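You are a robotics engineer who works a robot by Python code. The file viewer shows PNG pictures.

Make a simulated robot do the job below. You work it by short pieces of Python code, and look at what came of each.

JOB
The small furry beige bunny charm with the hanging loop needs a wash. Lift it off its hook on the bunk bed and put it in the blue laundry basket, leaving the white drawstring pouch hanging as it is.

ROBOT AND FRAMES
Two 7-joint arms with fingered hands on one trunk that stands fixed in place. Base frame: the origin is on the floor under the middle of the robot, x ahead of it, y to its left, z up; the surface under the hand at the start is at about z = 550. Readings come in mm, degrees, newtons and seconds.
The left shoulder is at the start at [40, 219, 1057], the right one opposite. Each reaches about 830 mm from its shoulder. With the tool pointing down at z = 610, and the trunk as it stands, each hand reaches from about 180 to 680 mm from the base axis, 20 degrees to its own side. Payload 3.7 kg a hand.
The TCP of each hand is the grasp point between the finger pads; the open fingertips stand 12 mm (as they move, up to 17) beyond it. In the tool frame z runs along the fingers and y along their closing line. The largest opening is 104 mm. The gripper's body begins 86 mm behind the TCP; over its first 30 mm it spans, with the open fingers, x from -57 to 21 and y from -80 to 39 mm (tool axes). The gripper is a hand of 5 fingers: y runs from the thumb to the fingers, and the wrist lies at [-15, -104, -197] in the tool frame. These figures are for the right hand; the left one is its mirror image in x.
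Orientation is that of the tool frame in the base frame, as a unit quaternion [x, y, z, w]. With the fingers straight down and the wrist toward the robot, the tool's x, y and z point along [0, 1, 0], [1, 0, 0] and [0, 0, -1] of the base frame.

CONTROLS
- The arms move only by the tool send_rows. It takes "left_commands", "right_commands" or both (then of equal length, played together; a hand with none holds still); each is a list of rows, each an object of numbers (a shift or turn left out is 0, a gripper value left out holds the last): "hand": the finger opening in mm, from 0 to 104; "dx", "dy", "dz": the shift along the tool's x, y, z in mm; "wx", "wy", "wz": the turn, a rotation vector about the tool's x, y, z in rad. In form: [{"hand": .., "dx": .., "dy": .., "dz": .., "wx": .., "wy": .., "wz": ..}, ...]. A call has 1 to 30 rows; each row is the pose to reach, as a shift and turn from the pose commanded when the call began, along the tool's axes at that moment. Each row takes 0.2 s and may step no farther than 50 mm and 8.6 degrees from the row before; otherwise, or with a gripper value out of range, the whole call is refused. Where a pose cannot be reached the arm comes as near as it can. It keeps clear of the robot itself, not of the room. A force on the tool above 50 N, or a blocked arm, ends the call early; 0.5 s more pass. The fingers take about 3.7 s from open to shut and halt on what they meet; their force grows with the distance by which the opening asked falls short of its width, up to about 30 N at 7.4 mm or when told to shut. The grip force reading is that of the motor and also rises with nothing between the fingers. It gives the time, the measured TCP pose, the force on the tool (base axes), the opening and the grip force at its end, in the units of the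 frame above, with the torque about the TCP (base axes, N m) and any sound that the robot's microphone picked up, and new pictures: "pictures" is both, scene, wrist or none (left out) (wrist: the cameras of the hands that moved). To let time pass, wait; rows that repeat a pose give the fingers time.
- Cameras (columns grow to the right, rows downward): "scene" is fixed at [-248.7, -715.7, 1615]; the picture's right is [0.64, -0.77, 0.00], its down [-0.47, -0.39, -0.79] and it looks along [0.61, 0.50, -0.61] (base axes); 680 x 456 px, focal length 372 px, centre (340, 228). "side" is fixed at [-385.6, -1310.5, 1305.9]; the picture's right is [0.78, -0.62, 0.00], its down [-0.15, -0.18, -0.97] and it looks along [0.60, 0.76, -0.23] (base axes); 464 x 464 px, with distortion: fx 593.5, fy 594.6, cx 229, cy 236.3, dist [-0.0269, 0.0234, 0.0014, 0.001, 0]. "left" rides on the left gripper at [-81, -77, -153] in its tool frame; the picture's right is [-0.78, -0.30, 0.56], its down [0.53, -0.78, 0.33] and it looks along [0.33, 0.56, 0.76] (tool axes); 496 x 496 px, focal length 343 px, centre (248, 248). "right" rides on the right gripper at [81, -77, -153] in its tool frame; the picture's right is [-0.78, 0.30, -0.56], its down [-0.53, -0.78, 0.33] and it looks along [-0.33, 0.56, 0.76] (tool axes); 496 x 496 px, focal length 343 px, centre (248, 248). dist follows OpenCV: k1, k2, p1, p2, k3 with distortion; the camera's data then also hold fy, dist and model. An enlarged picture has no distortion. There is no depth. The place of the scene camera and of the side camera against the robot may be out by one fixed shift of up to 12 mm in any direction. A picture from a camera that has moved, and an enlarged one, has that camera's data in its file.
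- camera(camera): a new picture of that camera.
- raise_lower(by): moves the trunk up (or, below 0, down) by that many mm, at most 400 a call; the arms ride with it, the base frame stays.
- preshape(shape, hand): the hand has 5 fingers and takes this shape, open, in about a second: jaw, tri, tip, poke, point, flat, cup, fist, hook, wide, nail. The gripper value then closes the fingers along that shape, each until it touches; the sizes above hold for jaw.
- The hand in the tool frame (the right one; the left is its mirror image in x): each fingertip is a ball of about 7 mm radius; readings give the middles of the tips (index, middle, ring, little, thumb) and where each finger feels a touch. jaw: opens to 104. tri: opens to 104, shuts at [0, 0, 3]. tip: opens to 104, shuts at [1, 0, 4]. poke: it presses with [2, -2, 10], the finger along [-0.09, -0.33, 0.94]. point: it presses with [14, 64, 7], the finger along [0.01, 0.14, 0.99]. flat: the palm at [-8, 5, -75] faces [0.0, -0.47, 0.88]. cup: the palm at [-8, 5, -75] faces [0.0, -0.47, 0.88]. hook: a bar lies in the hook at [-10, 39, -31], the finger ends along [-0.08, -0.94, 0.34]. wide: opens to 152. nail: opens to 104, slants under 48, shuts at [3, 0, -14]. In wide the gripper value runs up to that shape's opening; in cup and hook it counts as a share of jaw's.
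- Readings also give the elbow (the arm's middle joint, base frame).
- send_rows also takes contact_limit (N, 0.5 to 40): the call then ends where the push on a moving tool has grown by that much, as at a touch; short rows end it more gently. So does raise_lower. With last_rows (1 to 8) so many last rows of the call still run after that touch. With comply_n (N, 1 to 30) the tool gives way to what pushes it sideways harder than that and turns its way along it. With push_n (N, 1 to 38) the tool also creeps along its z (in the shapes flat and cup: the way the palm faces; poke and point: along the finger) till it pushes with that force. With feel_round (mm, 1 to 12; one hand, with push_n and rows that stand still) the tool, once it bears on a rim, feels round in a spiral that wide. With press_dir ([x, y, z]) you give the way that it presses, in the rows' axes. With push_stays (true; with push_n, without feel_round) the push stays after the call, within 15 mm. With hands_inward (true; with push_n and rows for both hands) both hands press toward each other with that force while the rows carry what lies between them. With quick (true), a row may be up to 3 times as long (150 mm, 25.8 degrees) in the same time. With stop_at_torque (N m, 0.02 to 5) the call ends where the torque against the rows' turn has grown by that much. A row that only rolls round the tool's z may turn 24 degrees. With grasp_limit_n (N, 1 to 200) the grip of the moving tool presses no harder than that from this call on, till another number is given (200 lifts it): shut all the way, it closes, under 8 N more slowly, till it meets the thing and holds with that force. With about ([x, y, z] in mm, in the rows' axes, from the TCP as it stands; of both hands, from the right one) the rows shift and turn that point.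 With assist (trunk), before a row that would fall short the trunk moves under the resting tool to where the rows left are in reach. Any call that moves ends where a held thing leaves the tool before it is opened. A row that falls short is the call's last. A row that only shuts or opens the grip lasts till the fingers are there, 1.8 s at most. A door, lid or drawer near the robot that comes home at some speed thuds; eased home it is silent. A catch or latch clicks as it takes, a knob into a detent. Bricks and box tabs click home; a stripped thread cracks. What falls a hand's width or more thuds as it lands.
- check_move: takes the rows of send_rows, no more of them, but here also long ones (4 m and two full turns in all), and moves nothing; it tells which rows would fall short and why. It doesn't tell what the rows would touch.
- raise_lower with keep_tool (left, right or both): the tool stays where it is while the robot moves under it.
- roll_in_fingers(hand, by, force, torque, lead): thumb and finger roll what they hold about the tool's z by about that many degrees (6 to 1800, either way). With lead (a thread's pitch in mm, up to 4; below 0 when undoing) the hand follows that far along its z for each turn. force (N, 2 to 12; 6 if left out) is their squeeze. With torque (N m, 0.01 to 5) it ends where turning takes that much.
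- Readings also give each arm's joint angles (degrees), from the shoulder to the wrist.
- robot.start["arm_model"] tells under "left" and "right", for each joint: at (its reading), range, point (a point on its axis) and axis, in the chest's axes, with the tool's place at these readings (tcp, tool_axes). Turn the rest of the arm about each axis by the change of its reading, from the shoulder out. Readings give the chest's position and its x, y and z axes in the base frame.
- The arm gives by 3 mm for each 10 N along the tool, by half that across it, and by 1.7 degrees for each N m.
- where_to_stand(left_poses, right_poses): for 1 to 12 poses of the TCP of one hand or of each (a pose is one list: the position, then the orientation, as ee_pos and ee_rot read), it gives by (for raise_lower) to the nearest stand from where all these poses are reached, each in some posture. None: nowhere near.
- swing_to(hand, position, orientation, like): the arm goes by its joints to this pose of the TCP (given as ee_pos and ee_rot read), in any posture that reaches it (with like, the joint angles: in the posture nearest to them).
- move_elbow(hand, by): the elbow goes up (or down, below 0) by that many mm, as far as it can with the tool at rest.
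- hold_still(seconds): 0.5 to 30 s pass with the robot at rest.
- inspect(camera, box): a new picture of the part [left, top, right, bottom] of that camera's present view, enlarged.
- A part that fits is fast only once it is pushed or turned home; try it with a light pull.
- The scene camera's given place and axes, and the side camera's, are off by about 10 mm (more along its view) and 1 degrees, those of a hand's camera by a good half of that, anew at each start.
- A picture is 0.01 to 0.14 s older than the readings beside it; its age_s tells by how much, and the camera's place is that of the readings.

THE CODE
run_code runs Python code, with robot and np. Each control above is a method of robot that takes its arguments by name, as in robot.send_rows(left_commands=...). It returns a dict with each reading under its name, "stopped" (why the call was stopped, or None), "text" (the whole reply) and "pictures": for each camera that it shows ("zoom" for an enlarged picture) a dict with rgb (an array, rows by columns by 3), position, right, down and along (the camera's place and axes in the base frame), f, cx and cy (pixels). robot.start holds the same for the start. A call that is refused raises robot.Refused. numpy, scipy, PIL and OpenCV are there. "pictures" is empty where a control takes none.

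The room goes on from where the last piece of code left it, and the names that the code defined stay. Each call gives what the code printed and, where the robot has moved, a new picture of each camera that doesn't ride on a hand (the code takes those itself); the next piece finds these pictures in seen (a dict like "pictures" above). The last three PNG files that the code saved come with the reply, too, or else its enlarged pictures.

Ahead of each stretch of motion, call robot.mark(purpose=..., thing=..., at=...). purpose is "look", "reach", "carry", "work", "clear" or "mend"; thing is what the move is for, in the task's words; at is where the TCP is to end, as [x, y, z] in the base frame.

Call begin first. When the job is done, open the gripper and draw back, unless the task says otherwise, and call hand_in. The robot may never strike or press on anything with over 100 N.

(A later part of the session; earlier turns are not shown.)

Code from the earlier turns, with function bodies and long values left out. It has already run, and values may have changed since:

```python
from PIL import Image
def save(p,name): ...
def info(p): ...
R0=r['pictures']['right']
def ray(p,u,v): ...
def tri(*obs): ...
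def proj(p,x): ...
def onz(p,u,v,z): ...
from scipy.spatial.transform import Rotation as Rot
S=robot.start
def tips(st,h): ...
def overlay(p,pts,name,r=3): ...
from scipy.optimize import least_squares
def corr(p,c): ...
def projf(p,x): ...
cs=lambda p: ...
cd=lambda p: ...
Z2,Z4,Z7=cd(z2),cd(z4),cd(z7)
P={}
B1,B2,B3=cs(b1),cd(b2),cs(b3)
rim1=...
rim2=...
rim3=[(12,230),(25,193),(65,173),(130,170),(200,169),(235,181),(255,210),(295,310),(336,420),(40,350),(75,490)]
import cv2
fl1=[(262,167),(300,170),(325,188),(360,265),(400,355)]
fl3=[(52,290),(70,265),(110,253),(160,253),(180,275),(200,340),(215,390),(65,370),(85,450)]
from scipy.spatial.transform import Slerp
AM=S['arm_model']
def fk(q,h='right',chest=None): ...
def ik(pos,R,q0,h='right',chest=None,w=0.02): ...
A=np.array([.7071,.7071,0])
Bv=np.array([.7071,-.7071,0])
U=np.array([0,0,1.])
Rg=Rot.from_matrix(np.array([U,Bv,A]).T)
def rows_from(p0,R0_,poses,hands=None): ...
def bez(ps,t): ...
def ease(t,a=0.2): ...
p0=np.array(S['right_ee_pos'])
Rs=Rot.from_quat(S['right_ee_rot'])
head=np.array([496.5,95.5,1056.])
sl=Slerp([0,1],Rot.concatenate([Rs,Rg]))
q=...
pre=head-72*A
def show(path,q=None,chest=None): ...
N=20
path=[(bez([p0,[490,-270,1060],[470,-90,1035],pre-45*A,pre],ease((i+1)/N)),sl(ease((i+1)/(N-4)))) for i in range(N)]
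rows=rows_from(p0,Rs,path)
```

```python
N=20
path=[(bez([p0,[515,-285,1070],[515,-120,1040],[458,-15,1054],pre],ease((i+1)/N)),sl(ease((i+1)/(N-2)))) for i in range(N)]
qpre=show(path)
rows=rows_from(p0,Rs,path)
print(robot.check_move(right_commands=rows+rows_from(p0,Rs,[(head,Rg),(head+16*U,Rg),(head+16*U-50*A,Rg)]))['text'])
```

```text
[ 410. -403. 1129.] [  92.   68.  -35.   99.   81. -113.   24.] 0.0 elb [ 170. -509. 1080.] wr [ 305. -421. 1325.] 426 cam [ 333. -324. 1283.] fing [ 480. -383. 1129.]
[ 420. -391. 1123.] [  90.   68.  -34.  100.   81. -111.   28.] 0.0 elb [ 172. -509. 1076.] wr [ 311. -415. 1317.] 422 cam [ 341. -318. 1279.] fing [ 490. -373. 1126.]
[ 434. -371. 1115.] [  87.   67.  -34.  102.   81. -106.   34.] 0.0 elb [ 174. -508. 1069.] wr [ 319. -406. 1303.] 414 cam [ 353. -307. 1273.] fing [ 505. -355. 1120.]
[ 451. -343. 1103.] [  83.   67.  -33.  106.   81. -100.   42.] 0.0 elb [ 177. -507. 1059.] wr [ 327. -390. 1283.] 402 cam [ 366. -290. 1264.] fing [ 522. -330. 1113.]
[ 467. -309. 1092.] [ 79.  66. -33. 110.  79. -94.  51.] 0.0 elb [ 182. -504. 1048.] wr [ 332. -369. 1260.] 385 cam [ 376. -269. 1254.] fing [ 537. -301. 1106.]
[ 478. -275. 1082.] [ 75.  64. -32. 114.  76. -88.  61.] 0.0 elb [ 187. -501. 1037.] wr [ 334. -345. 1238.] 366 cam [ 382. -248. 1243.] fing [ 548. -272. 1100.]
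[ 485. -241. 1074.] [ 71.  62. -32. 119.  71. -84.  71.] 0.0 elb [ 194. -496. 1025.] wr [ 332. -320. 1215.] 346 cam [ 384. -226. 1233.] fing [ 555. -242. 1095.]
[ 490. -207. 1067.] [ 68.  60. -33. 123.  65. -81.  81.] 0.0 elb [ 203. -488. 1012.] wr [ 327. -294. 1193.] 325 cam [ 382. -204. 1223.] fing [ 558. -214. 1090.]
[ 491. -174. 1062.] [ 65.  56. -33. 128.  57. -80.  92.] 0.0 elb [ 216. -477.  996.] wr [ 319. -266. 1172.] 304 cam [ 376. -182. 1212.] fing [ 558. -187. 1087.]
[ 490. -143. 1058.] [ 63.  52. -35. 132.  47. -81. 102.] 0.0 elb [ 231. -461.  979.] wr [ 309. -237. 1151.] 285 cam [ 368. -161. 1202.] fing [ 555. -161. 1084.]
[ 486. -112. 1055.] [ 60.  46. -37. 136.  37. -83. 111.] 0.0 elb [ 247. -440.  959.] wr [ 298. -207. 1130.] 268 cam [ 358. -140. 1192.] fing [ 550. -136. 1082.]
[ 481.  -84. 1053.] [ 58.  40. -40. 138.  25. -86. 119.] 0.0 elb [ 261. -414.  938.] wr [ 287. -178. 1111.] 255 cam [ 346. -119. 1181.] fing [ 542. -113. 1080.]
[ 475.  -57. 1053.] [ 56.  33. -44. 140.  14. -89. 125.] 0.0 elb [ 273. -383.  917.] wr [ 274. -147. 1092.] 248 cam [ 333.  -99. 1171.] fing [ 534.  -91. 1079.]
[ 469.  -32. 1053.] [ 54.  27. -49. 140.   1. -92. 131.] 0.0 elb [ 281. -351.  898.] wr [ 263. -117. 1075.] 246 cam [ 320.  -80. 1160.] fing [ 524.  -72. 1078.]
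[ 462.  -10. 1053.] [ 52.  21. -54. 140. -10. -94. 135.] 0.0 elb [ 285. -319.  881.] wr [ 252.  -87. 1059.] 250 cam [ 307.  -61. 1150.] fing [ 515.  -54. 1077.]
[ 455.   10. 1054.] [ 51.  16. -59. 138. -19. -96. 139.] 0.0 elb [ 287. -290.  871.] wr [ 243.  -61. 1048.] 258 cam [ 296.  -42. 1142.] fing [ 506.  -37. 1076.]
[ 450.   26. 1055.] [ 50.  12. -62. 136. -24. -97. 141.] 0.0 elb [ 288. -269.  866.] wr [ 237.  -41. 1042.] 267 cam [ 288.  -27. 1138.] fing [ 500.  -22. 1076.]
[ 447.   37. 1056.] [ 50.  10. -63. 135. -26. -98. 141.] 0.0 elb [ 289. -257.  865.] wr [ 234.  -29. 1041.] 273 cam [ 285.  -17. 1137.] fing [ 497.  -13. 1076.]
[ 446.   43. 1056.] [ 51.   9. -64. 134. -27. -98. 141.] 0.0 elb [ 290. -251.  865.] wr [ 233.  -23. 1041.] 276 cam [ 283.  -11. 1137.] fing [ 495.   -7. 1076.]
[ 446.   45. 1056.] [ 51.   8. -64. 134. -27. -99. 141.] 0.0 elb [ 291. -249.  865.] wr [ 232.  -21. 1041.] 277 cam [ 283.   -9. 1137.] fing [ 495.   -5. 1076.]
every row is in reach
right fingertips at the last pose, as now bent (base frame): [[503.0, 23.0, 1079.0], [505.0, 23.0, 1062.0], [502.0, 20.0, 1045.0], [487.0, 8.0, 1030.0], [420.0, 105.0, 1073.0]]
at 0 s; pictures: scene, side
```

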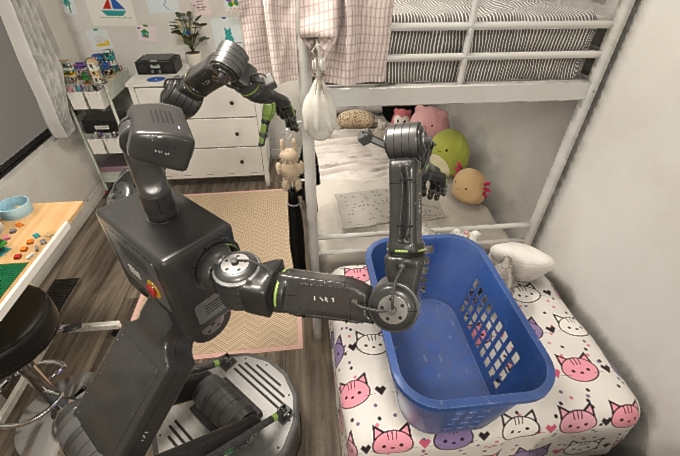

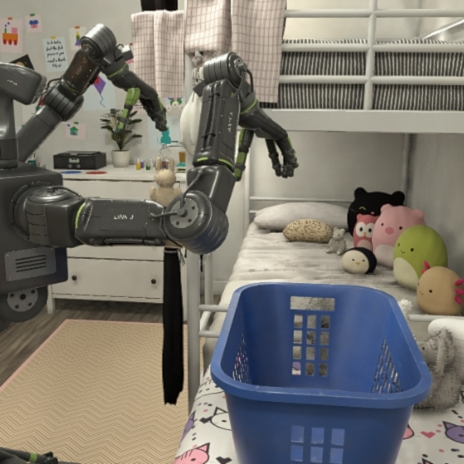

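```python
pre=head-72*A+1*U
path=[(bez([p0,[515,-285,1065],[515,-120,1025],[458,-15,1048],pre],ease((i+1)/N)),sl(ease((i+1)/(N-2)))) for i in range(N)]
hands=[None]*(N-8)+list(np.linspace(101,88,8))
rows=rows_from(p0,Rs,path,hands)
ck=robot.check_move(right_commands=rows)['text'];print(ck)
assert ck.startswith('every row')
robot.mark(purpose='reach',thing='beige bunny charm',at=pre.tolist())
r=robot.preshape(shape='tri',hand='right');print(r['right_fingertips'])
r=robot.send_rows(right_commands=rows,pictures='wrist');print(r['text'])
cmd=(pre.copy(),Rg)
R1=r['pictures']['right'];save(R1,'R1.png');r1=r
c1=robot.inspect(camera='scene',box=[235,110,345,220])['pictures']['zoom'];save(c1,'c1.png')
c2=robot.inspect(camera='side',box=[100,120,230,250])['pictures']['zoom'];save(c2,'c2.png')
```

```text
every row is in reach
right fingertips at the last pose, as now bent (base frame): [[488.0, 8.0, 1064.0], [489.0, 8.0, 1047.0], [487.0, 5.0, 1030.0], [472.0, -7.0, 1015.0], [405.0, 90.0, 1058.0]]
[[8.0, 57.9, 2.2], [-8.7, 58.3, 3.9], [-24.8, -7.6, -50.2], [-36.0, -7.8, -55.9], [0.1, -59.1, 1.7]]
time: 6.2
left_ee_pos: [360.5, -18.6, 1206.6]
left_ee_rot: [0.707, 0.707, 0.0, -0.001]
left_ft_force: [0.1, -0.2, -0.1]
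left_wrist_torque: [-0.02, -0.02, 0.02]
left_opening: 103.4
left_gripper_force: 0.1
left_shape: jaw
left_fingertips: [[-6.6, 58.5, 2.9], [11.7, 58.7, 4.1], [28.0, 59.5, 0.3], [42.6, 57.1, -18.7], [-0.2, -60.1, 2.5]]
left_joint angles: [130.9, 9.7, -66.8, 88.1, -86.6, 113.9, -100.1]
left_elbow: [274.1, 253.4, 1266.3]
right_ee_pos: [444.1, 46.8, 1058.2]
right_ee_rot: [0.655, 0.272, 0.652, -0.269]
right_ft_force: [0.5, 0.5, -0.2]
right_wrist_torque: [-0.01, 0.02, 0.01]
right_opening: 88.8
right_gripper_force: 0.1
right_shape: tri
right_fingertips: [[8.7, 51.5, 3.9], [-9.9, 51.2, 4.3], [-25.5, -7.0, -54.8], [-36.7, -7.7, -61.7], [0.1, -52.0, 3.3]]
right_joint angles: [54.7, 9.1, -65.9, 134.0, -25.0, -101.3, 143.7]
right_elbow: [301.6, -247.6, 882.2]
right joints allow a turn about the tool's z of: [40.0, -310.0]
trunk travel left (down, up): [-294.0, 178.0]
chest position: [0.6, -0.3, 1056.3]
chest axes: [[1.0, 0.0, -0.0013], [0.0, 1.0, 0.0001], [0.0013, -0.0001, 1.0]]
at 6 s; pictures: scene, side, R1.png, c1.png, c2.png
```

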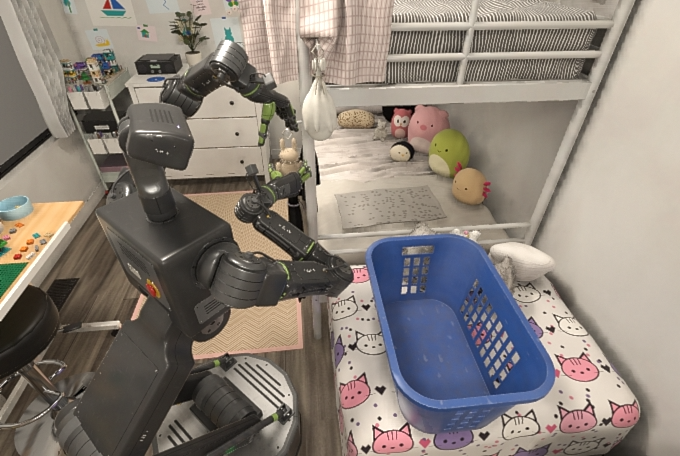

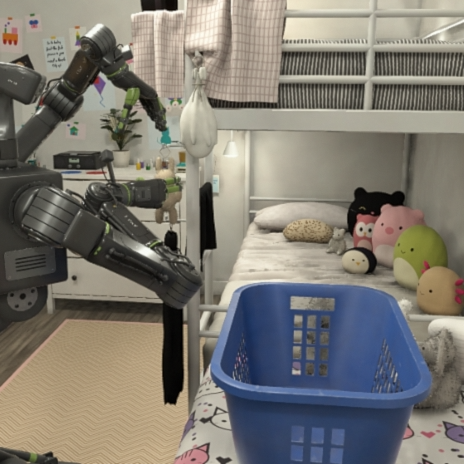

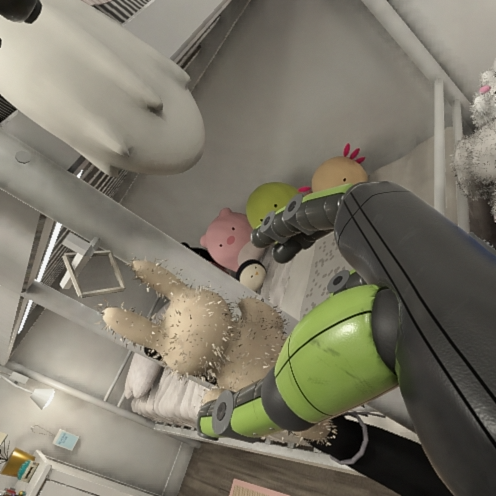

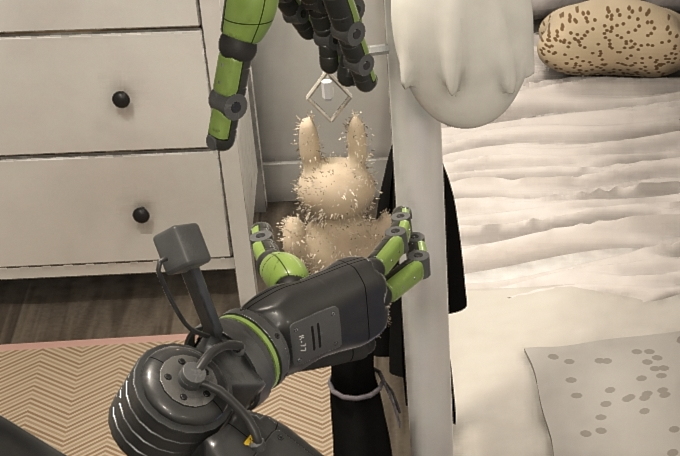

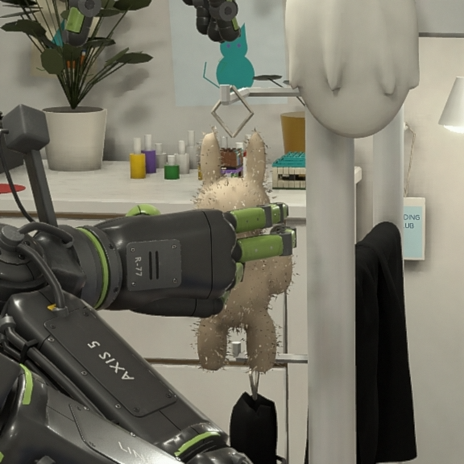

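```python
d1=robot.inspect(camera='right',box=[40,215,150,325])['pictures']['zoom']
d2=robot.inspect(camera='right',box=[90,190,350,450])['pictures']['zoom']
print(list(P.keys()))
i1=overlay(d1,list(P.values()),None);i2=overlay(d2,list(P.values())+list(tips(r1,'right')),None)
Image.fromarray(np.hstack([np.array(i1),np.array(i2)])).save('d.png')
print([proj(d1,x).tolist() for x in P.values()]);print([proj(d2,x).tolist() for x in tips(r1,'right')])
e1=robot.inspect(camera='scene',box=[255,125,325,185])['pictures']['zoom'];overlay(cs(e1),list(P.values())+list(tips(r1,'right')),'e1.png')
e2=robot.inspect(camera='side',box=[130,130,205,205])['pictures']['zoom'];overlay(cd(e2),list(P.values())+list(tips(r1,'right')),'e2.png')
```

```text
['tip top', 'tip bot', 'loop L', 'loop R', 'loop B', 'loop T', 'ear L', 'ear R', 'head', 'armL', 'armR']
[[125.1, 104.0], [219.0, 151.4], [188.2, 361.8], [318.7, 165.6], [379.0, 323.4], [114.9, 179.9], [289.3, 425.8], [415.1, 213.2], [688.8, 523.6], [754.6, 801.1], [908.0, 381.0]]
[[321.7, 85.1], [362.8, 116.2], [513.6, 267.1], [570.9, 287.9], [232.4, 422.2]]
at 6 s; pictures: d.png, e1.png, e2.png
```

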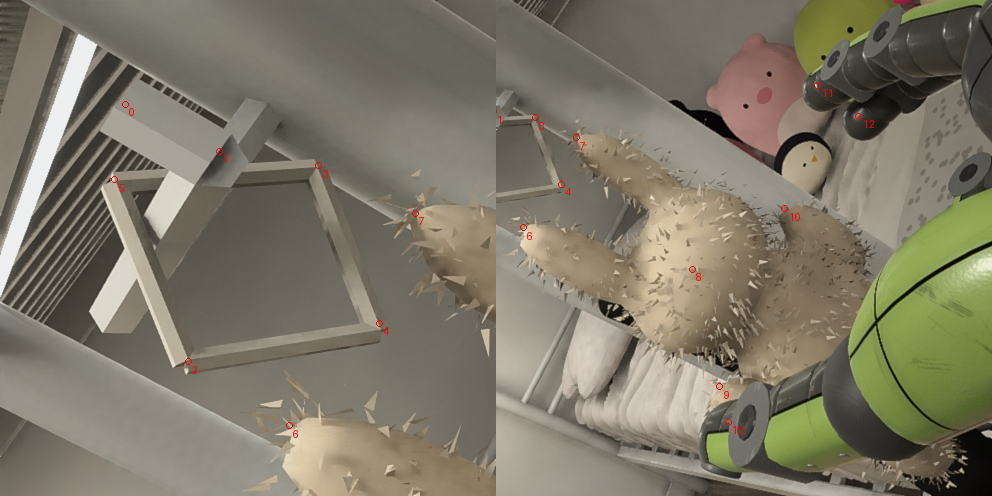

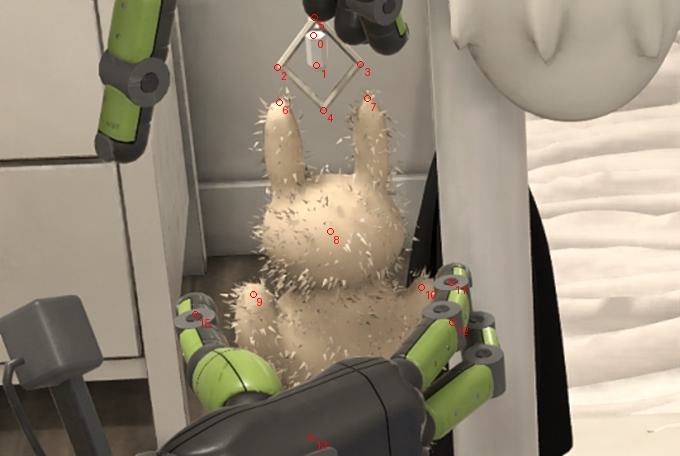

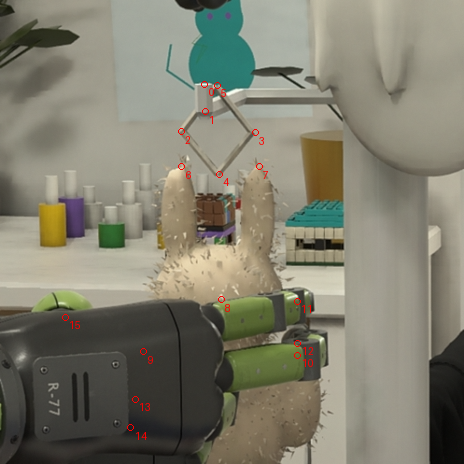

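```python
hc,e=tri((d2,206,272),(cs(e1),333,231),(Z2,191,248));print('head',hc,e)
kn,e=tri((d2,472,178),(cd(e2),228,405));Rm=Rot.from_quat(r1['right_ee_rot']);print('knuckle tool',Rm.inv().apply(kn-r1['right_ee_pos']),e)
lc=(P['loop L']+P['loop R'])/2;print(lc)
G=np.array([496.0,94.0,1055.5])
assert np.linalg.norm(G-hc)<4
def cur(r): return np.array(r['right_ee_pos']),Rot.from_quat(r['right_ee_rot'])
p,R=cur(r1)
n=7
path=[(p+(G-p)*ease((i+1)/n,0.3),R) for i in range(n)]
hands=[None,None,None,84,80,76,72]
robot.mark(purpose='reach',thing='beige bunny charm',at=G.tolist())
r=robot.send_rows(right_commands=rows_from(p,R,path,hands),pictures='wrist');r2=r
def brief(r):
    for k,v in r.items():
        if k.startswith('right') or k in('stopped','time') or 'sound' in k: print(k,v)
brief(r);save(r['pictures']['right'],'R2.png')
e1=robot.inspect(camera='scene',box=[255,120,325,185])['pictures']['zoom'];overlay(cs(e1),list(P.values())+list(tips(r,'right')),'e1.png')
e2=robot.inspect(camera='side',box=[130,130,205,205])['pictures']['zoom'];overlay(cd(e2),list(P.values())+list(tips(r,'right')),'e2.png')
```

```text
head [ 496.7   97.  1055.4] [2.4, 2.3, 1.1]
knuckle tool [-31.23344895  27.80364867 -30.50227512] [0.5, 0.5]
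[ 496.25   94.25 1132.7 ]
stopped None
time 8.1
right_ee_pos [496.0, 94.0, 1057.5]
right_ee_rot [0.654, 0.273, 0.653, -0.267]
right_ft_force [0.3, 0.6, -0.4]
right_wrist_torque [-0.04, -0.06, 0.01]
right_opening 68.0
right_gripper_force 4.4
right_shape tri
right_fingertips [[9.0, 39.8, 4.6], [-8.8, 41.7, 3.5], [-25.4, -7.0, -58.9], [-36.2, -8.0, -64.9], [-0.4, -39.2, 3.0]]
right_touch [[7.0, 33.9, 5.7], [-9.2, 38.2, 5.9], None, None, [-1.2, -32.5, 4.0]]
right_joint angles [57.8, 3.9, -65.7, 118.7, -23.7, -92.7, 147.5]
right_elbow [315.3, -224.6, 890.4]
right joints allow a turn about the tool's z of [60.0, -270.0]
at 8 s; pictures: scene, side, R2.png, e1.png, e2.png
```

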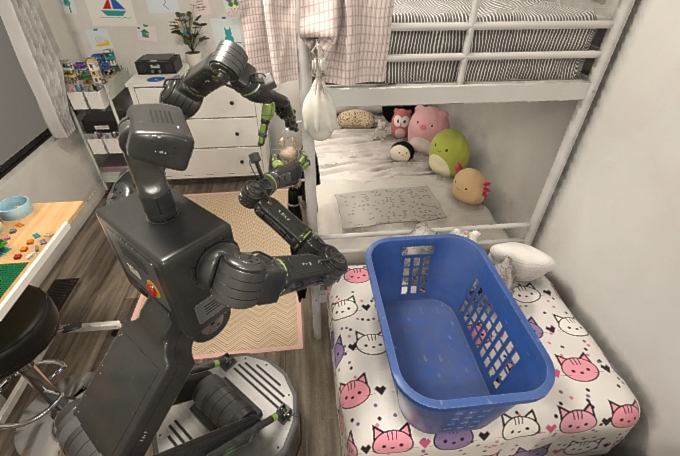

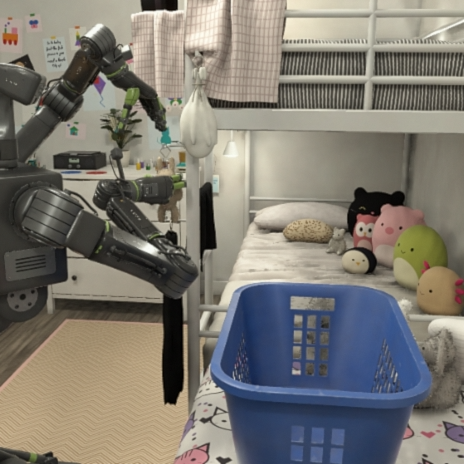

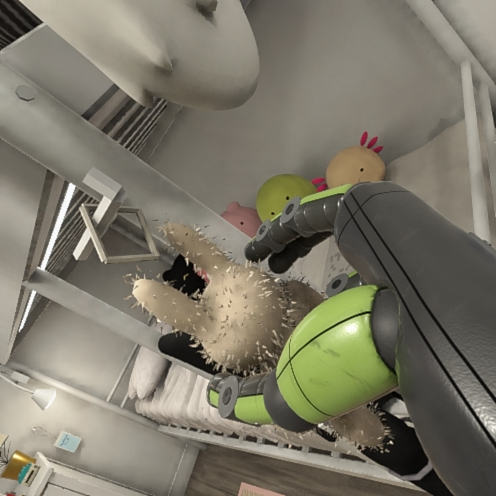

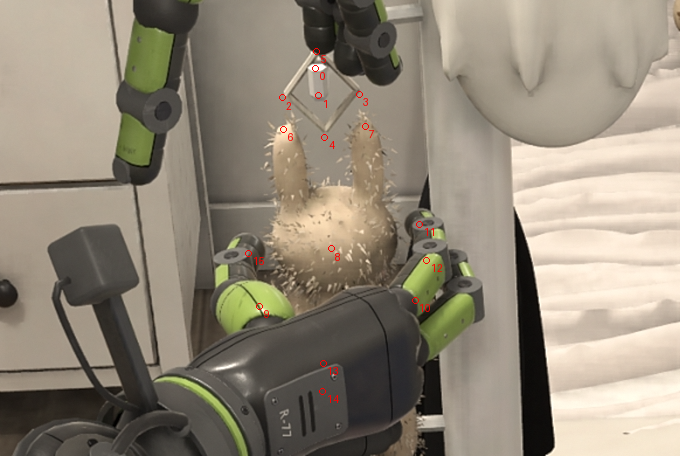

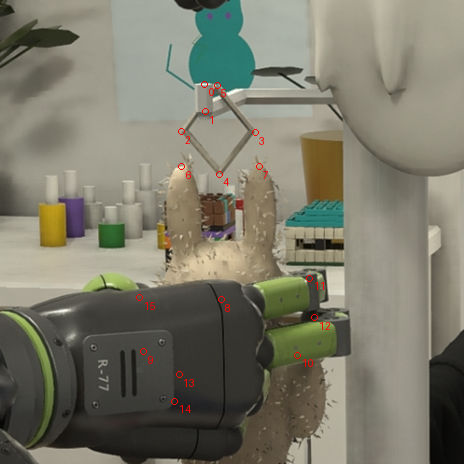

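```python
def looks(pts=()):
    global f1,f2,f3
    f1=robot.inspect(camera='right',box=[50,140,220,310])['pictures']['zoom']
    f2=cs(robot.inspect(camera='scene',box=[268,115,318,153])['pictures']['zoom'])
    f3=cd(robot.inspect(camera='side',box=[130,120,200,190])['pictures']['zoom'])
    overlay(f1,pts,'f1.png');overlay(f2,pts,'f2.png');overlay(f3,pts,'f3.png')
looks(list(P.values())[:8])
```

```text
at 8 s; pictures: f1.png, f2.png, f3.png
```

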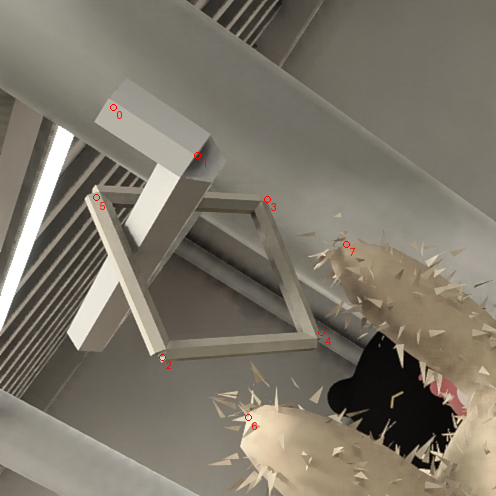

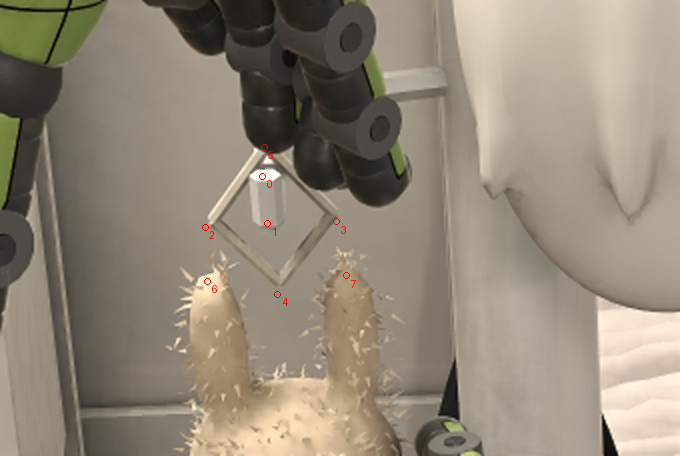

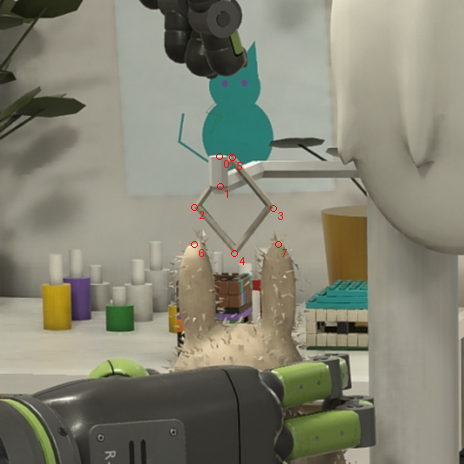

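```python
r=robot.send_rows(right_commands=[{'hand':0}],grasp_limit_n=10,pictures='wrist');r3=r;brief(r)
looks(list(P.values())[:8])
Image.fromarray(np.hstack([np.asarray(r['pictures']['right']['rgb']).astype('uint8'),np.array(Image.open('f1.png'))])).save('f1.png')
```

```text
stopped None
time 8.8
right_ee_pos [495.8, 93.7, 1057.3]
right_ee_rot [0.654, 0.273, 0.653, -0.267]
right_ft_force [-1.1, 0.3, 0.8]
right_mean force [-0.62, 0.55, 0.34]
right_wrist_torque [-0.02, -0.02, 0.03]
right_opening 61.7
right_gripper_force 10.4
right_shape tri
right_fingertips [[9.3, 36.7, 4.3], [-8.9, 40.3, 4.0], [-24.7, -6.3, -64.2], [-35.2, -6.2, -70.3], [0.0, -36.2, 3.4]]
right_touch [[7.8, 31.4, 4.9], [-10.0, 35.1, 5.3], None, None, [-0.9, -32.1, 2.9]]
right_joint angles [57.7, 3.9, -65.7, 118.7, -23.7, -92.7, 147.5]
right_elbow [315.3, -224.6, 890.4]
right joints allow a turn about the tool's z of [60.0, -270.0]
at 9 s; pictures: scene, side, f2.png, f3.png, f1.png
```

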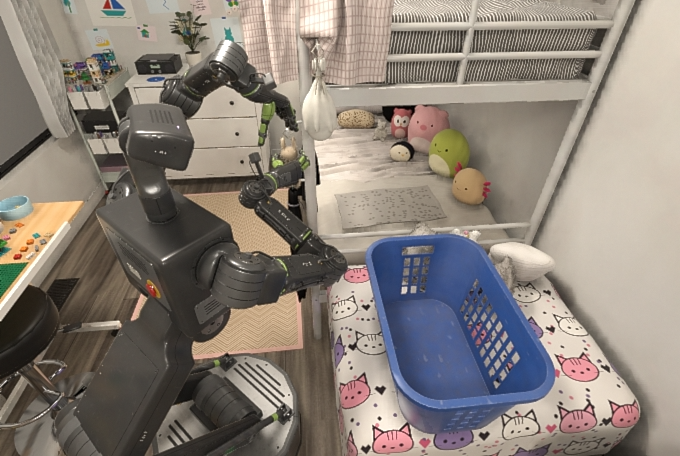

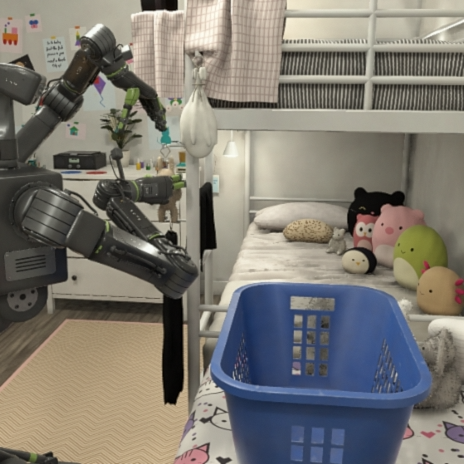

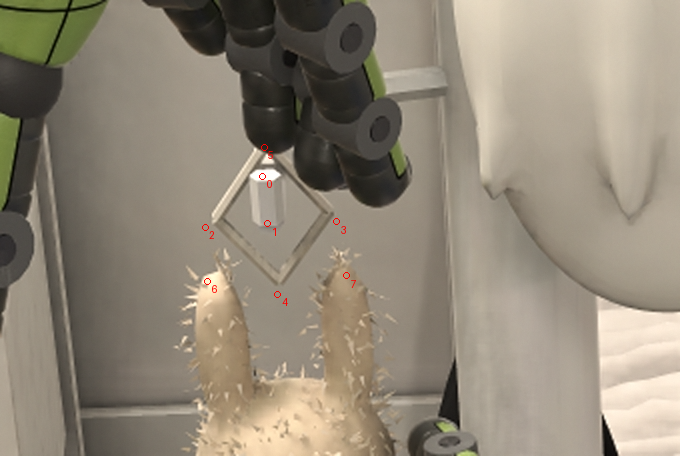

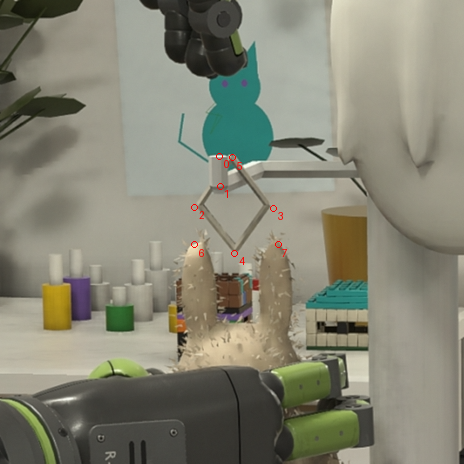

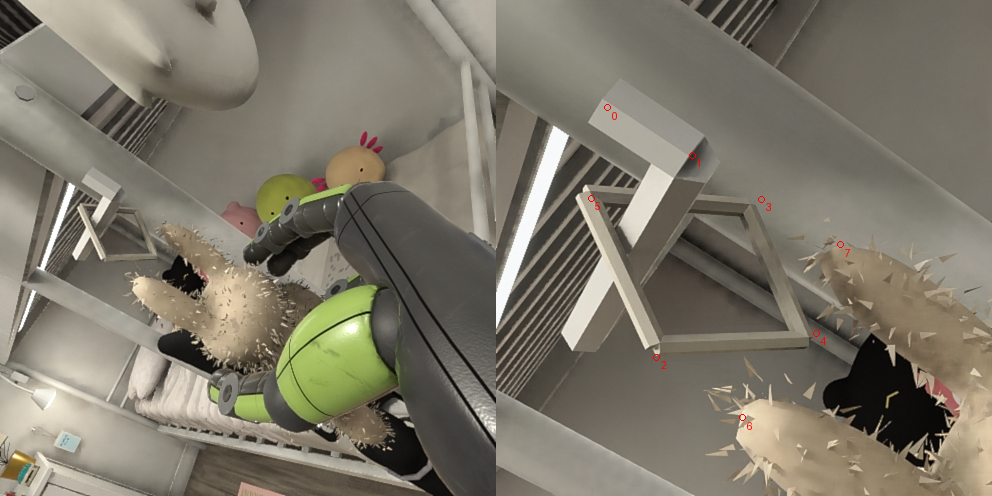

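```python
Lp={}
for n,a,b,c in (('L',(160,347),(212,221),(198,207)),('R',(256,203),(333,213),(270,207)),('B',(308,345),(280,284),(235,252)),('T',(90,192),(265,143),(232,158)),('tt',(111,101),(265,176),(219,157)),('tb',(197,157),(268,222),(221,185))):
    x,e=tri((f1,*a),(f2,*b),(f3,*c));Lp[n]=x;print(n,x,e,round(x@A,1),round(x@Bv,1))
g1=cd(robot.inspect(camera='side',box=[140,190,210,260])['pictures']['zoom']);save(g1,'g1.png')
g2=robot.inspect(camera='right',box=[310,350,456,496])['pictures']['zoom'];save(g2,'g2.png')
g3=robot.inspect(camera='left',box=[150,220,310,380])['pictures']['zoom'];save(g3,'g3.png')
print('lower loop bottom',tri((B3,328,300),(cd(c2),255,397)))
```

```text
L [ 486.2  105.7 1133.4] [0.2, 0.5, 0.7] 418.5 269.1
R [ 508.4   84.2 1133.7] [0.3, 0.9, 0.9] 419.0 300.0
B [ 499.1   97.3 1113.9] [0.2, 1.0, 0.9] 421.7 284.1
T [ 496.1   93.9 1154.3] [0.3, 0.6, 0.9] 417.2 284.4
tt [ 478.3   75.7 1156.7] [0.2, 0.4, 0.6] 391.7 284.7
tb [ 478.7   75.9 1144.5] [0.3, 0.1, 0.2] 392.2 284.8
lower loop bottom (array([540. , 139.3, 890.2]), [1.3, 1.3])
at 9 s; pictures: g1.png, g2.png, g3.png
```

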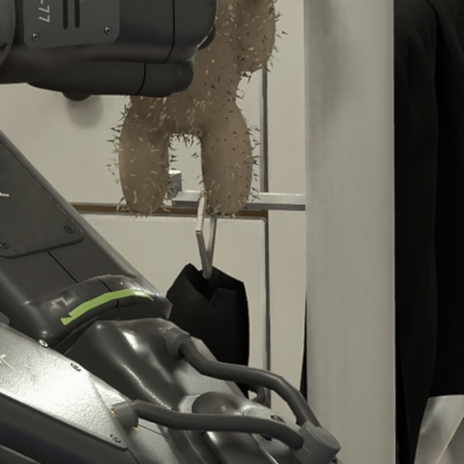

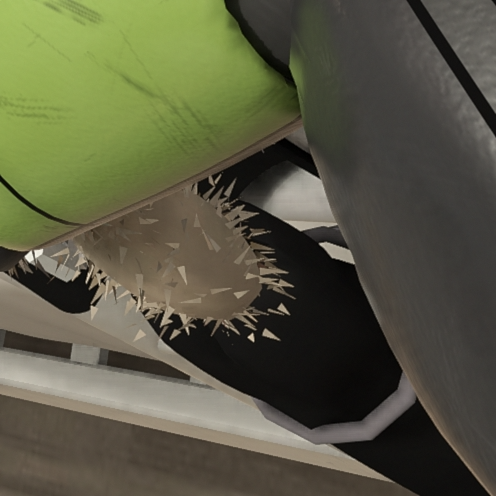

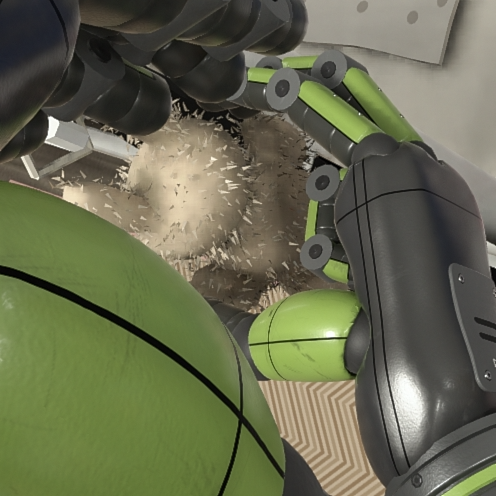

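```python
p,R=cur(r3);pg,Rgm=p.copy(),R
tgt=p+16.5*U-12*A
n=5
path=[(bez([p,p+15*U,tgt],ease((i+1)/n,0.25)),R) for i in range(n)]
robot.mark(purpose='carry',thing='beige bunny charm',at=(p+16.5*U-48*A).tolist())
r=robot.send_rows(right_commands=rows_from(p,R,path),contact_limit=5);r4=r;brief(r)
p,R=cur(r4)
looks([p+R.apply(Rgm.inv().apply(Lp[k]-pg)) for k in 'LRBT']+[Lp['tt'],Lp['tb']])
```

```text
stopped None
time 10.2
right_ee_pos [489.2, 85.3, 1073.9]
right_ee_rot [0.654, 0.273, 0.653, -0.268]
right_ft_force [-0.5, -0.1, -0.8]
right_wrist_torque [0.0, -0.01, 0.03]
right_opening 47.5
right_gripper_force 9.7
right_shape tri
right_fingertips [[9.6, 31.6, 4.0], [-8.8, 32.7, 4.2], [-24.7, -5.6, -66.6], [-37.0, -5.8, -69.8], [-0.3, -31.2, 2.6]]
right_touch [[7.8, 24.6, 4.0], [-9.4, 27.9, 4.6], None, None, [-1.0, -26.6, 3.4]]
right_joint angles [58.6, 3.9, -63.6, 121.5, -22.1, -95.2, 144.9]
right_elbow [317.5, -222.3, 901.3]
right joints allow a turn about the tool's z of [60.0, -260.0]
at 10 s; pictures: scene, side, f1.png, f2.png, f3.png
```

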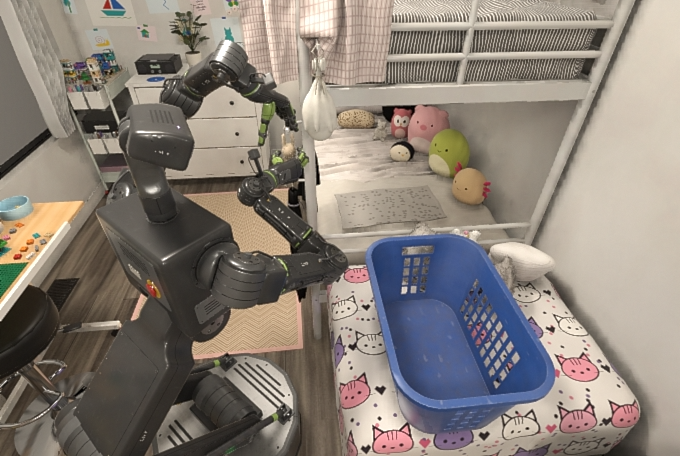

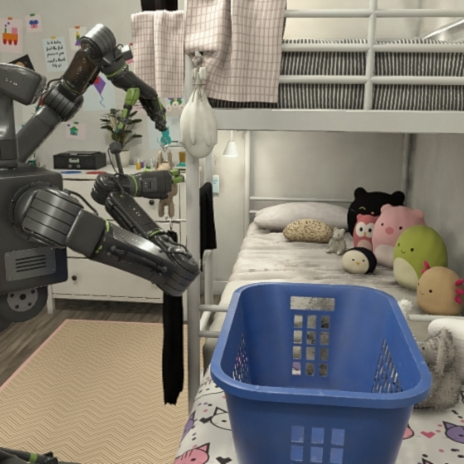

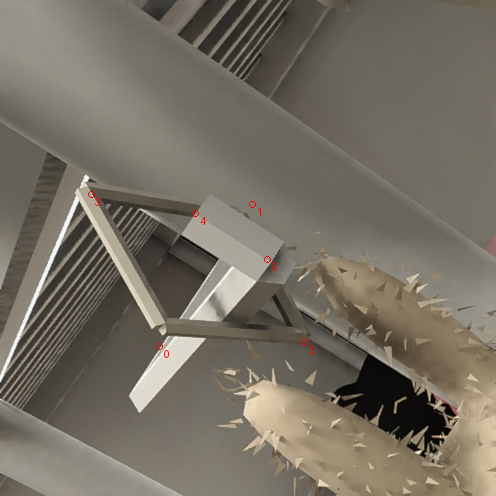

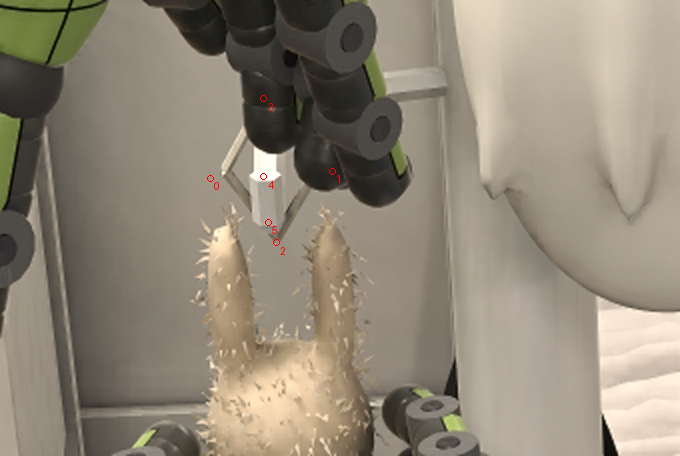

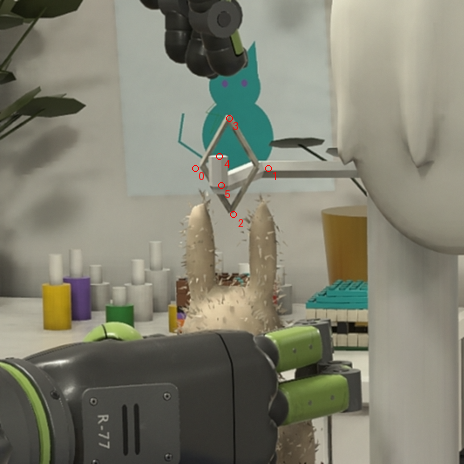

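```python
L2={}
for n,o in (('L',((f1,162,329),(f2,222,173),(f3,202,167))),('B',((f1,305,338),(f2,277,241),(f3,234,213))),('T',((f1,83,187),(f3,229,116))),('tt',((f1,194,213),(f2,265,176),(f3,219,157)))):
    x,e=tri(*o);L2[n]=x;print(n,x,e,round(x@A,1),round(x@Bv,1))
ctr=(L2['B']+L2['T'])/2
db=float(np.clip((L2['tt']-ctr)@Bv,-2,2));dz=float(np.clip(L2['tt'][2]-6-ctr[2],-2,2));print(db,dz)
p,R=cur(r4)
off=db*Bv+dz*U
path=[(p+off*min(1,(i+1)/2)-A*s,R) for i,s in enumerate([3,8,13,18,23,28,33,38])]
robot.mark(purpose='carry',thing='beige bunny charm',at=path[-1][0].tolist())
r=robot.send_rows(right_commands=rows_from(p,R,path),contact_limit=4);r5=r;brief(r)
p,R=cur(r5)
looks([p+R.apply(Rgm.inv().apply(Lp[k]-pg)) for k in 'LRBT']+[Lp['tt'],Lp['tb']])
```

```text
L [ 482.2   95.6 1150.9] [0.3, 0.3, 0.5] 408.6 273.4
B [ 492.4   88.1 1131.2] [0.2, 0.1, 0.1] 410.5 285.9
T [ 489.    84.8 1172.1] [0.3, 0.3] 405.7 285.8
tt [ 478.4   75.9 1156.7] [0.3, 0.4, 0.6] 391.9 284.6
-1.2374250000000206 -0.9500000000000455
stopped None
time 12.3
right_ee_pos [460.3, 59.4, 1070.3]
right_ee_rot [0.654, 0.273, 0.652, -0.268]
right_ft_force [0.0, 0.1, -0.3]
right_wrist_torque [-0.03, 0.01, 0.0]
right_opening 40.7
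right_gripper_force 9.9
right_shape tri
right_fingertips [[8.4, 27.6, 4.0], [-9.3, 29.3, 3.9], [-24.7, -5.6, -66.6], [-37.0, -5.8, -69.8], [0.1, -28.4, 3.3]]
right_touch [[7.3, 21.8, 4.9], [-9.7, 24.9, 3.8], None, None, [-1.0, -22.2, 2.3]]
right_joint angles [56.8, 6.9, -63.9, 129.8, -22.8, -99.7, 143.3]
right_elbow [313.5, -239.8, 890.7]
right joints allow a turn about the tool's z of [50.0, -310.0]
at 12 s; pictures: scene, side, f1.png, f2.png, f3.png
```

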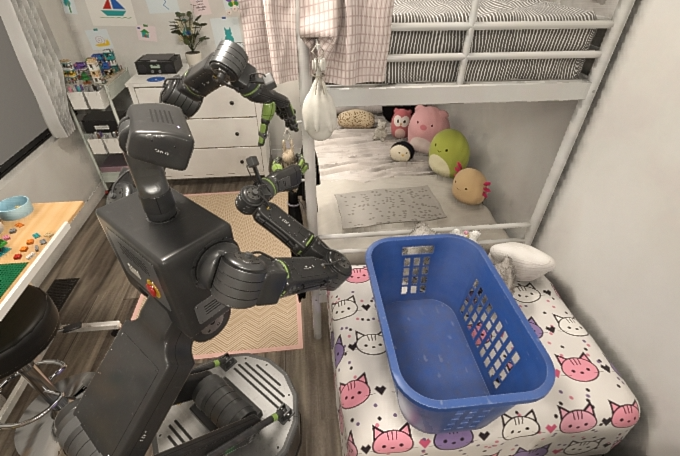

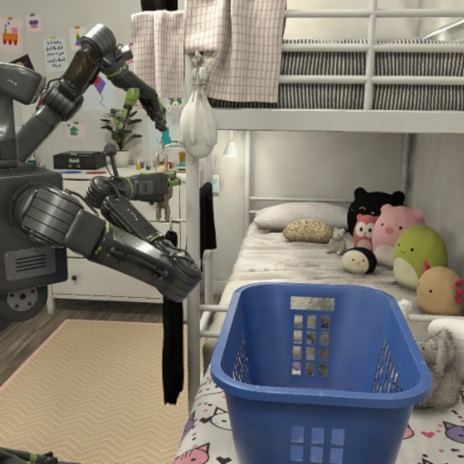

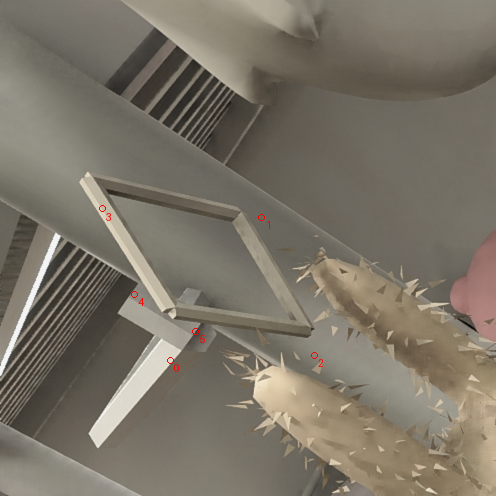

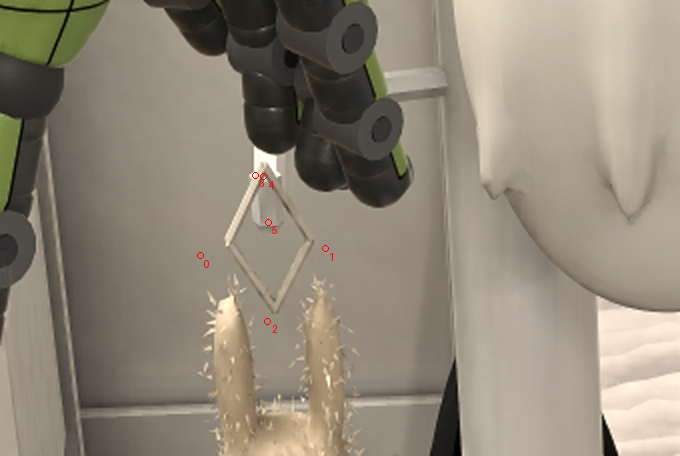

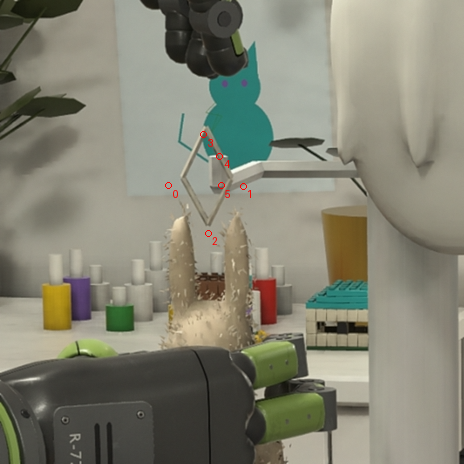

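```python
from scipy.spatial import cKDTree
def rrect(ha,hb,rad,z):
    pts=[]
    for sa,sb,t0 in((1,1,0),(-1,1,90),(-1,-1,180),(1,-1,270)):
        for t in np.radians(np.linspace(t0,t0+90,14)):pts.append((sa*(ha-rad)+rad*np.cos(t),sb*(hb-rad)+rad*np.sin(t)))
    pts=np.array(pts+pts[:1]);out=[]
    for u,v in zip(pts,pts[1:]):
        for s in np.linspace(0,1,int(np.linalg.norm(v-u)/8)+1,endpoint=False):
            w=u+(v-u)*s;out.append((w[0]-31)*A+(w[1]+700)*Bv+z*U)
    return out
bp=rrect(289,196,90,820)+rrect(289,196,90,800)
for s in np.linspace(0,1,30):bp+=rrect(239+30*s,138+38*s,70,555+265*s)
BT=cKDTree(np.array(bp))
def seg(a,b,n=12):return np.linspace(a,b,n)
pouchpts=cKDTree(seg(np.array([540,-5,1160.]),np.array([540,-5,1260.])))
def clear(q,p,R,chest):
    pts=fk(q,chest=chest)[2]
    bun=p+R.apply(seg(np.array([95,0,0.]),np.array([-100,0,15.])))
    hand=seg(pts[5],p+R.apply([-15,10,-70]));fing=p+R.apply([[0,55,0],[0,-55,0],[0,55,-50],[0,-55,-60]]);cam=p+R.apply([81,-77,-160])
    d=lambda X:BT.query(np.atleast_2d(X))[0].min()
    return dict(upper=d(seg(pts[1],pts[3]))-55,fore=d(seg(pts[3],pts[5]))-45,wrist=d(pts[5])-58,hand=d(hand)-45,fing=d(fing)-15,cam=d(cam)-30,bun=d(bun)-35,pouch=min(pouchpts.query(bun)[0].min()-45-12,pouchpts.query(cam)[0]-75))
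def simul(path,q,chest,verbose=False):
    q=np.array(q);worst={};emax=0
    for p,R in path:
        q,e=ik(p,R,q,chest=chest);c=clear(q,p,R,chest);emax=max(e,emax)
        for k in c:worst[k]=min(worst.get(k,1e9),c[k])
        if verbose:print(np.round(p),np.round(q),round(e,1),'elb',np.round(fk(q,chest=chest)[2][3]),{k:round(v) for k,v in c.items()})
    return q,emax,{k:round(v) for k,v in worst.items()}
p5,R5=cur(r5);ch=r5['chest position'];q5=r5['right_joint angles']
print('pouch bottom',tri((cd(c2),352,137),(cs(c1),462,120)))
def Rfin(yaw,pitch,roll):
    return Rot.from_rotvec(U*np.radians(yaw))*Rot.from_rotvec(A*np.radians(roll))*Rot.from_rotvec(-Bv*np.radians(pitch))*Rg
from scipy.interpolate import CubicSpline
def arcpath(ctrl,n,a=0.15):
    ts=np.linspace(0,1,400);X=np.array([bez(ctrl,t) for t in ts]);s=np.r_[0,np.cumsum(np.linalg.norm(np.diff(X,axis=0),axis=1))];s/=s[-1]
    fr=[ease((i+1)/n,a) for i in range(n)]
    return [np.array([np.interp(f,s,X[:,k]) for k in range(3)]) for f in fr],fr
ab=lambda a,b,z:a*A+b*Bv+z*U
def carry(a,b,z,Rf,n=28):
    ctrl=[p5,ab(325,290,970),ab(270,450,960),ab(150,640,1010),ab(a+10,b,990),ab(a,b,830),ab(a,b,z)]
    ps,fr=arcpath(ctrl,n);s=Slerp([0,1],Rot.concatenate([R5,Rf]))
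    return [(p,s(ease((f-0.08)/0.75,0.25))) for p,f in zip(ps,fr)]
for yaw,pitch,roll in ((0,75,20),(0,80,10),(20,75,15),(45,80,10),(20,70,25)):
  for a,b in((40,690),(0,710)):
    Rf=Rfin(yaw,pitch,roll);path=carry(a,b,605,Rf,16)
    q,e,w=simul(path,q5,ch);print(yaw,pitch,roll,a,b,np.round(Rf.apply([0,0,1]),2),np.round(q),round(e,1),w,np.round(fk(q,chest=ch)[2][3]))
```

```text
pouch bottom (array([ 554. ,   14.3, 1117.4]), [1.3, 1.3])
0 75 20 40 690 [-0.05  0.42 -0.91] [ 43.  57. -62.  63.  68. -48.  58.] 0.0 {'upper': 32, 'fore': 18, 'wrist': 72, 'hand': 85, 'fing': 70, 'cam': 119, 'bun': 29, 'pouch': 39} [ 175. -475.  929.]
0 75 20 0 710 [-0.05  0.42 -0.91] [ 42.  60. -60.  58.  74. -46.  49.] 0.0 {'upper': 31, 'fore': 24, 'wrist': 92, 'hand': 66, 'fing': 55, 'cam': 139, 'bun': 28, 'pouch': 40} [ 166. -482.  934.]
0 80 10 40 690 [ 0.    0.24 -0.97] [ 42.  59. -65.  73.  48. -47.  75.] 0.0 {'upper': 32, 'fore': 7, 'wrist': 36, 'hand': 49, 'fing': 67, 'cam': 84, 'bun': 29, 'pouch': 39} [ 167. -481.  932.]
0 80 10 0 710 [ 0.    0.24 -0.97] [ 41.  62. -64.  69.  54. -43.  67.] 0.0 {'upper': 31, 'fore': 15, 'wrist': 56, 'hand': 69, 'fing': 62, 'cam': 104, 'bun': 28, 'pouch': 40} [ 154. -490.  940.]
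20 75 15 40 690 [-0.12  0.34 -0.93] [ 44.  58. -64.  61.  79. -41.  30.] 0.0 {'upper': 32, 'fore': 20, 'wrist': 79, 'hand': 82, 'fing': 72, 'cam': 91, 'bun': 28, 'pouch': 40} [ 174. -477.  933.]
20 75 15 0 710 [-0.12  0.34 -0.93] [ 42.  60. -61.  55.  87. -41.  19.] 0.0 {'upper': 31, 'fore': 24, 'wrist': 98, 'hand': 62, 'fing': 58, 'cam': 111, 'bun': 27, 'pouch': 40} [ 166. -482.  935.]
45 80 10 40 690 [-0.17  0.17 -0.97] [ 46.  57. -65.  56.  93. -41.  -8.] 0.0 {'upper': 32, 'fore': 23, 'wrist': 91, 'hand': 84, 'fing': 82, 'cam': 61, 'bun': 29, 'pouch': 40} [ 181. -473.  932.]
45 80 10 0 710 [-0.17  0.17 -0.97] [ 44.  58. -61.  50.  99. -43. -20.] 0.0 {'upper': 31, 'fore': 27, 'wrist': 111, 'hand': 64, 'fing': 74, 'cam': 81, 'bun': 28, 'pouch': 41} [ 175. -476.  932.]
20 70 25 40 690 [-0.22  0.48 -0.85] [ 47.  52. -59.  45.  90. -53.  17.] 0.0 {'upper': 32, 'fore': 22, 'wrist': 115, 'hand': 71, 'fing': 71, 'cam': 129, 'bun': 28, 'pouch': 39} [ 202. -455.  921.]
20 70 25 0 710 [-0.22  0.48 -0.85] [ 47.  51. -56.  36.  94. -55.   6.] 0.0 {'upper': 31, 'fore': 26, 'wrist': 95, 'hand': 51, 'fing': 51, 'cam': 133, 'bun': 27, 'pouch': 40} [ 204. -454.  923.]
at 12 s; pictures: none, as the robot has not moved
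```

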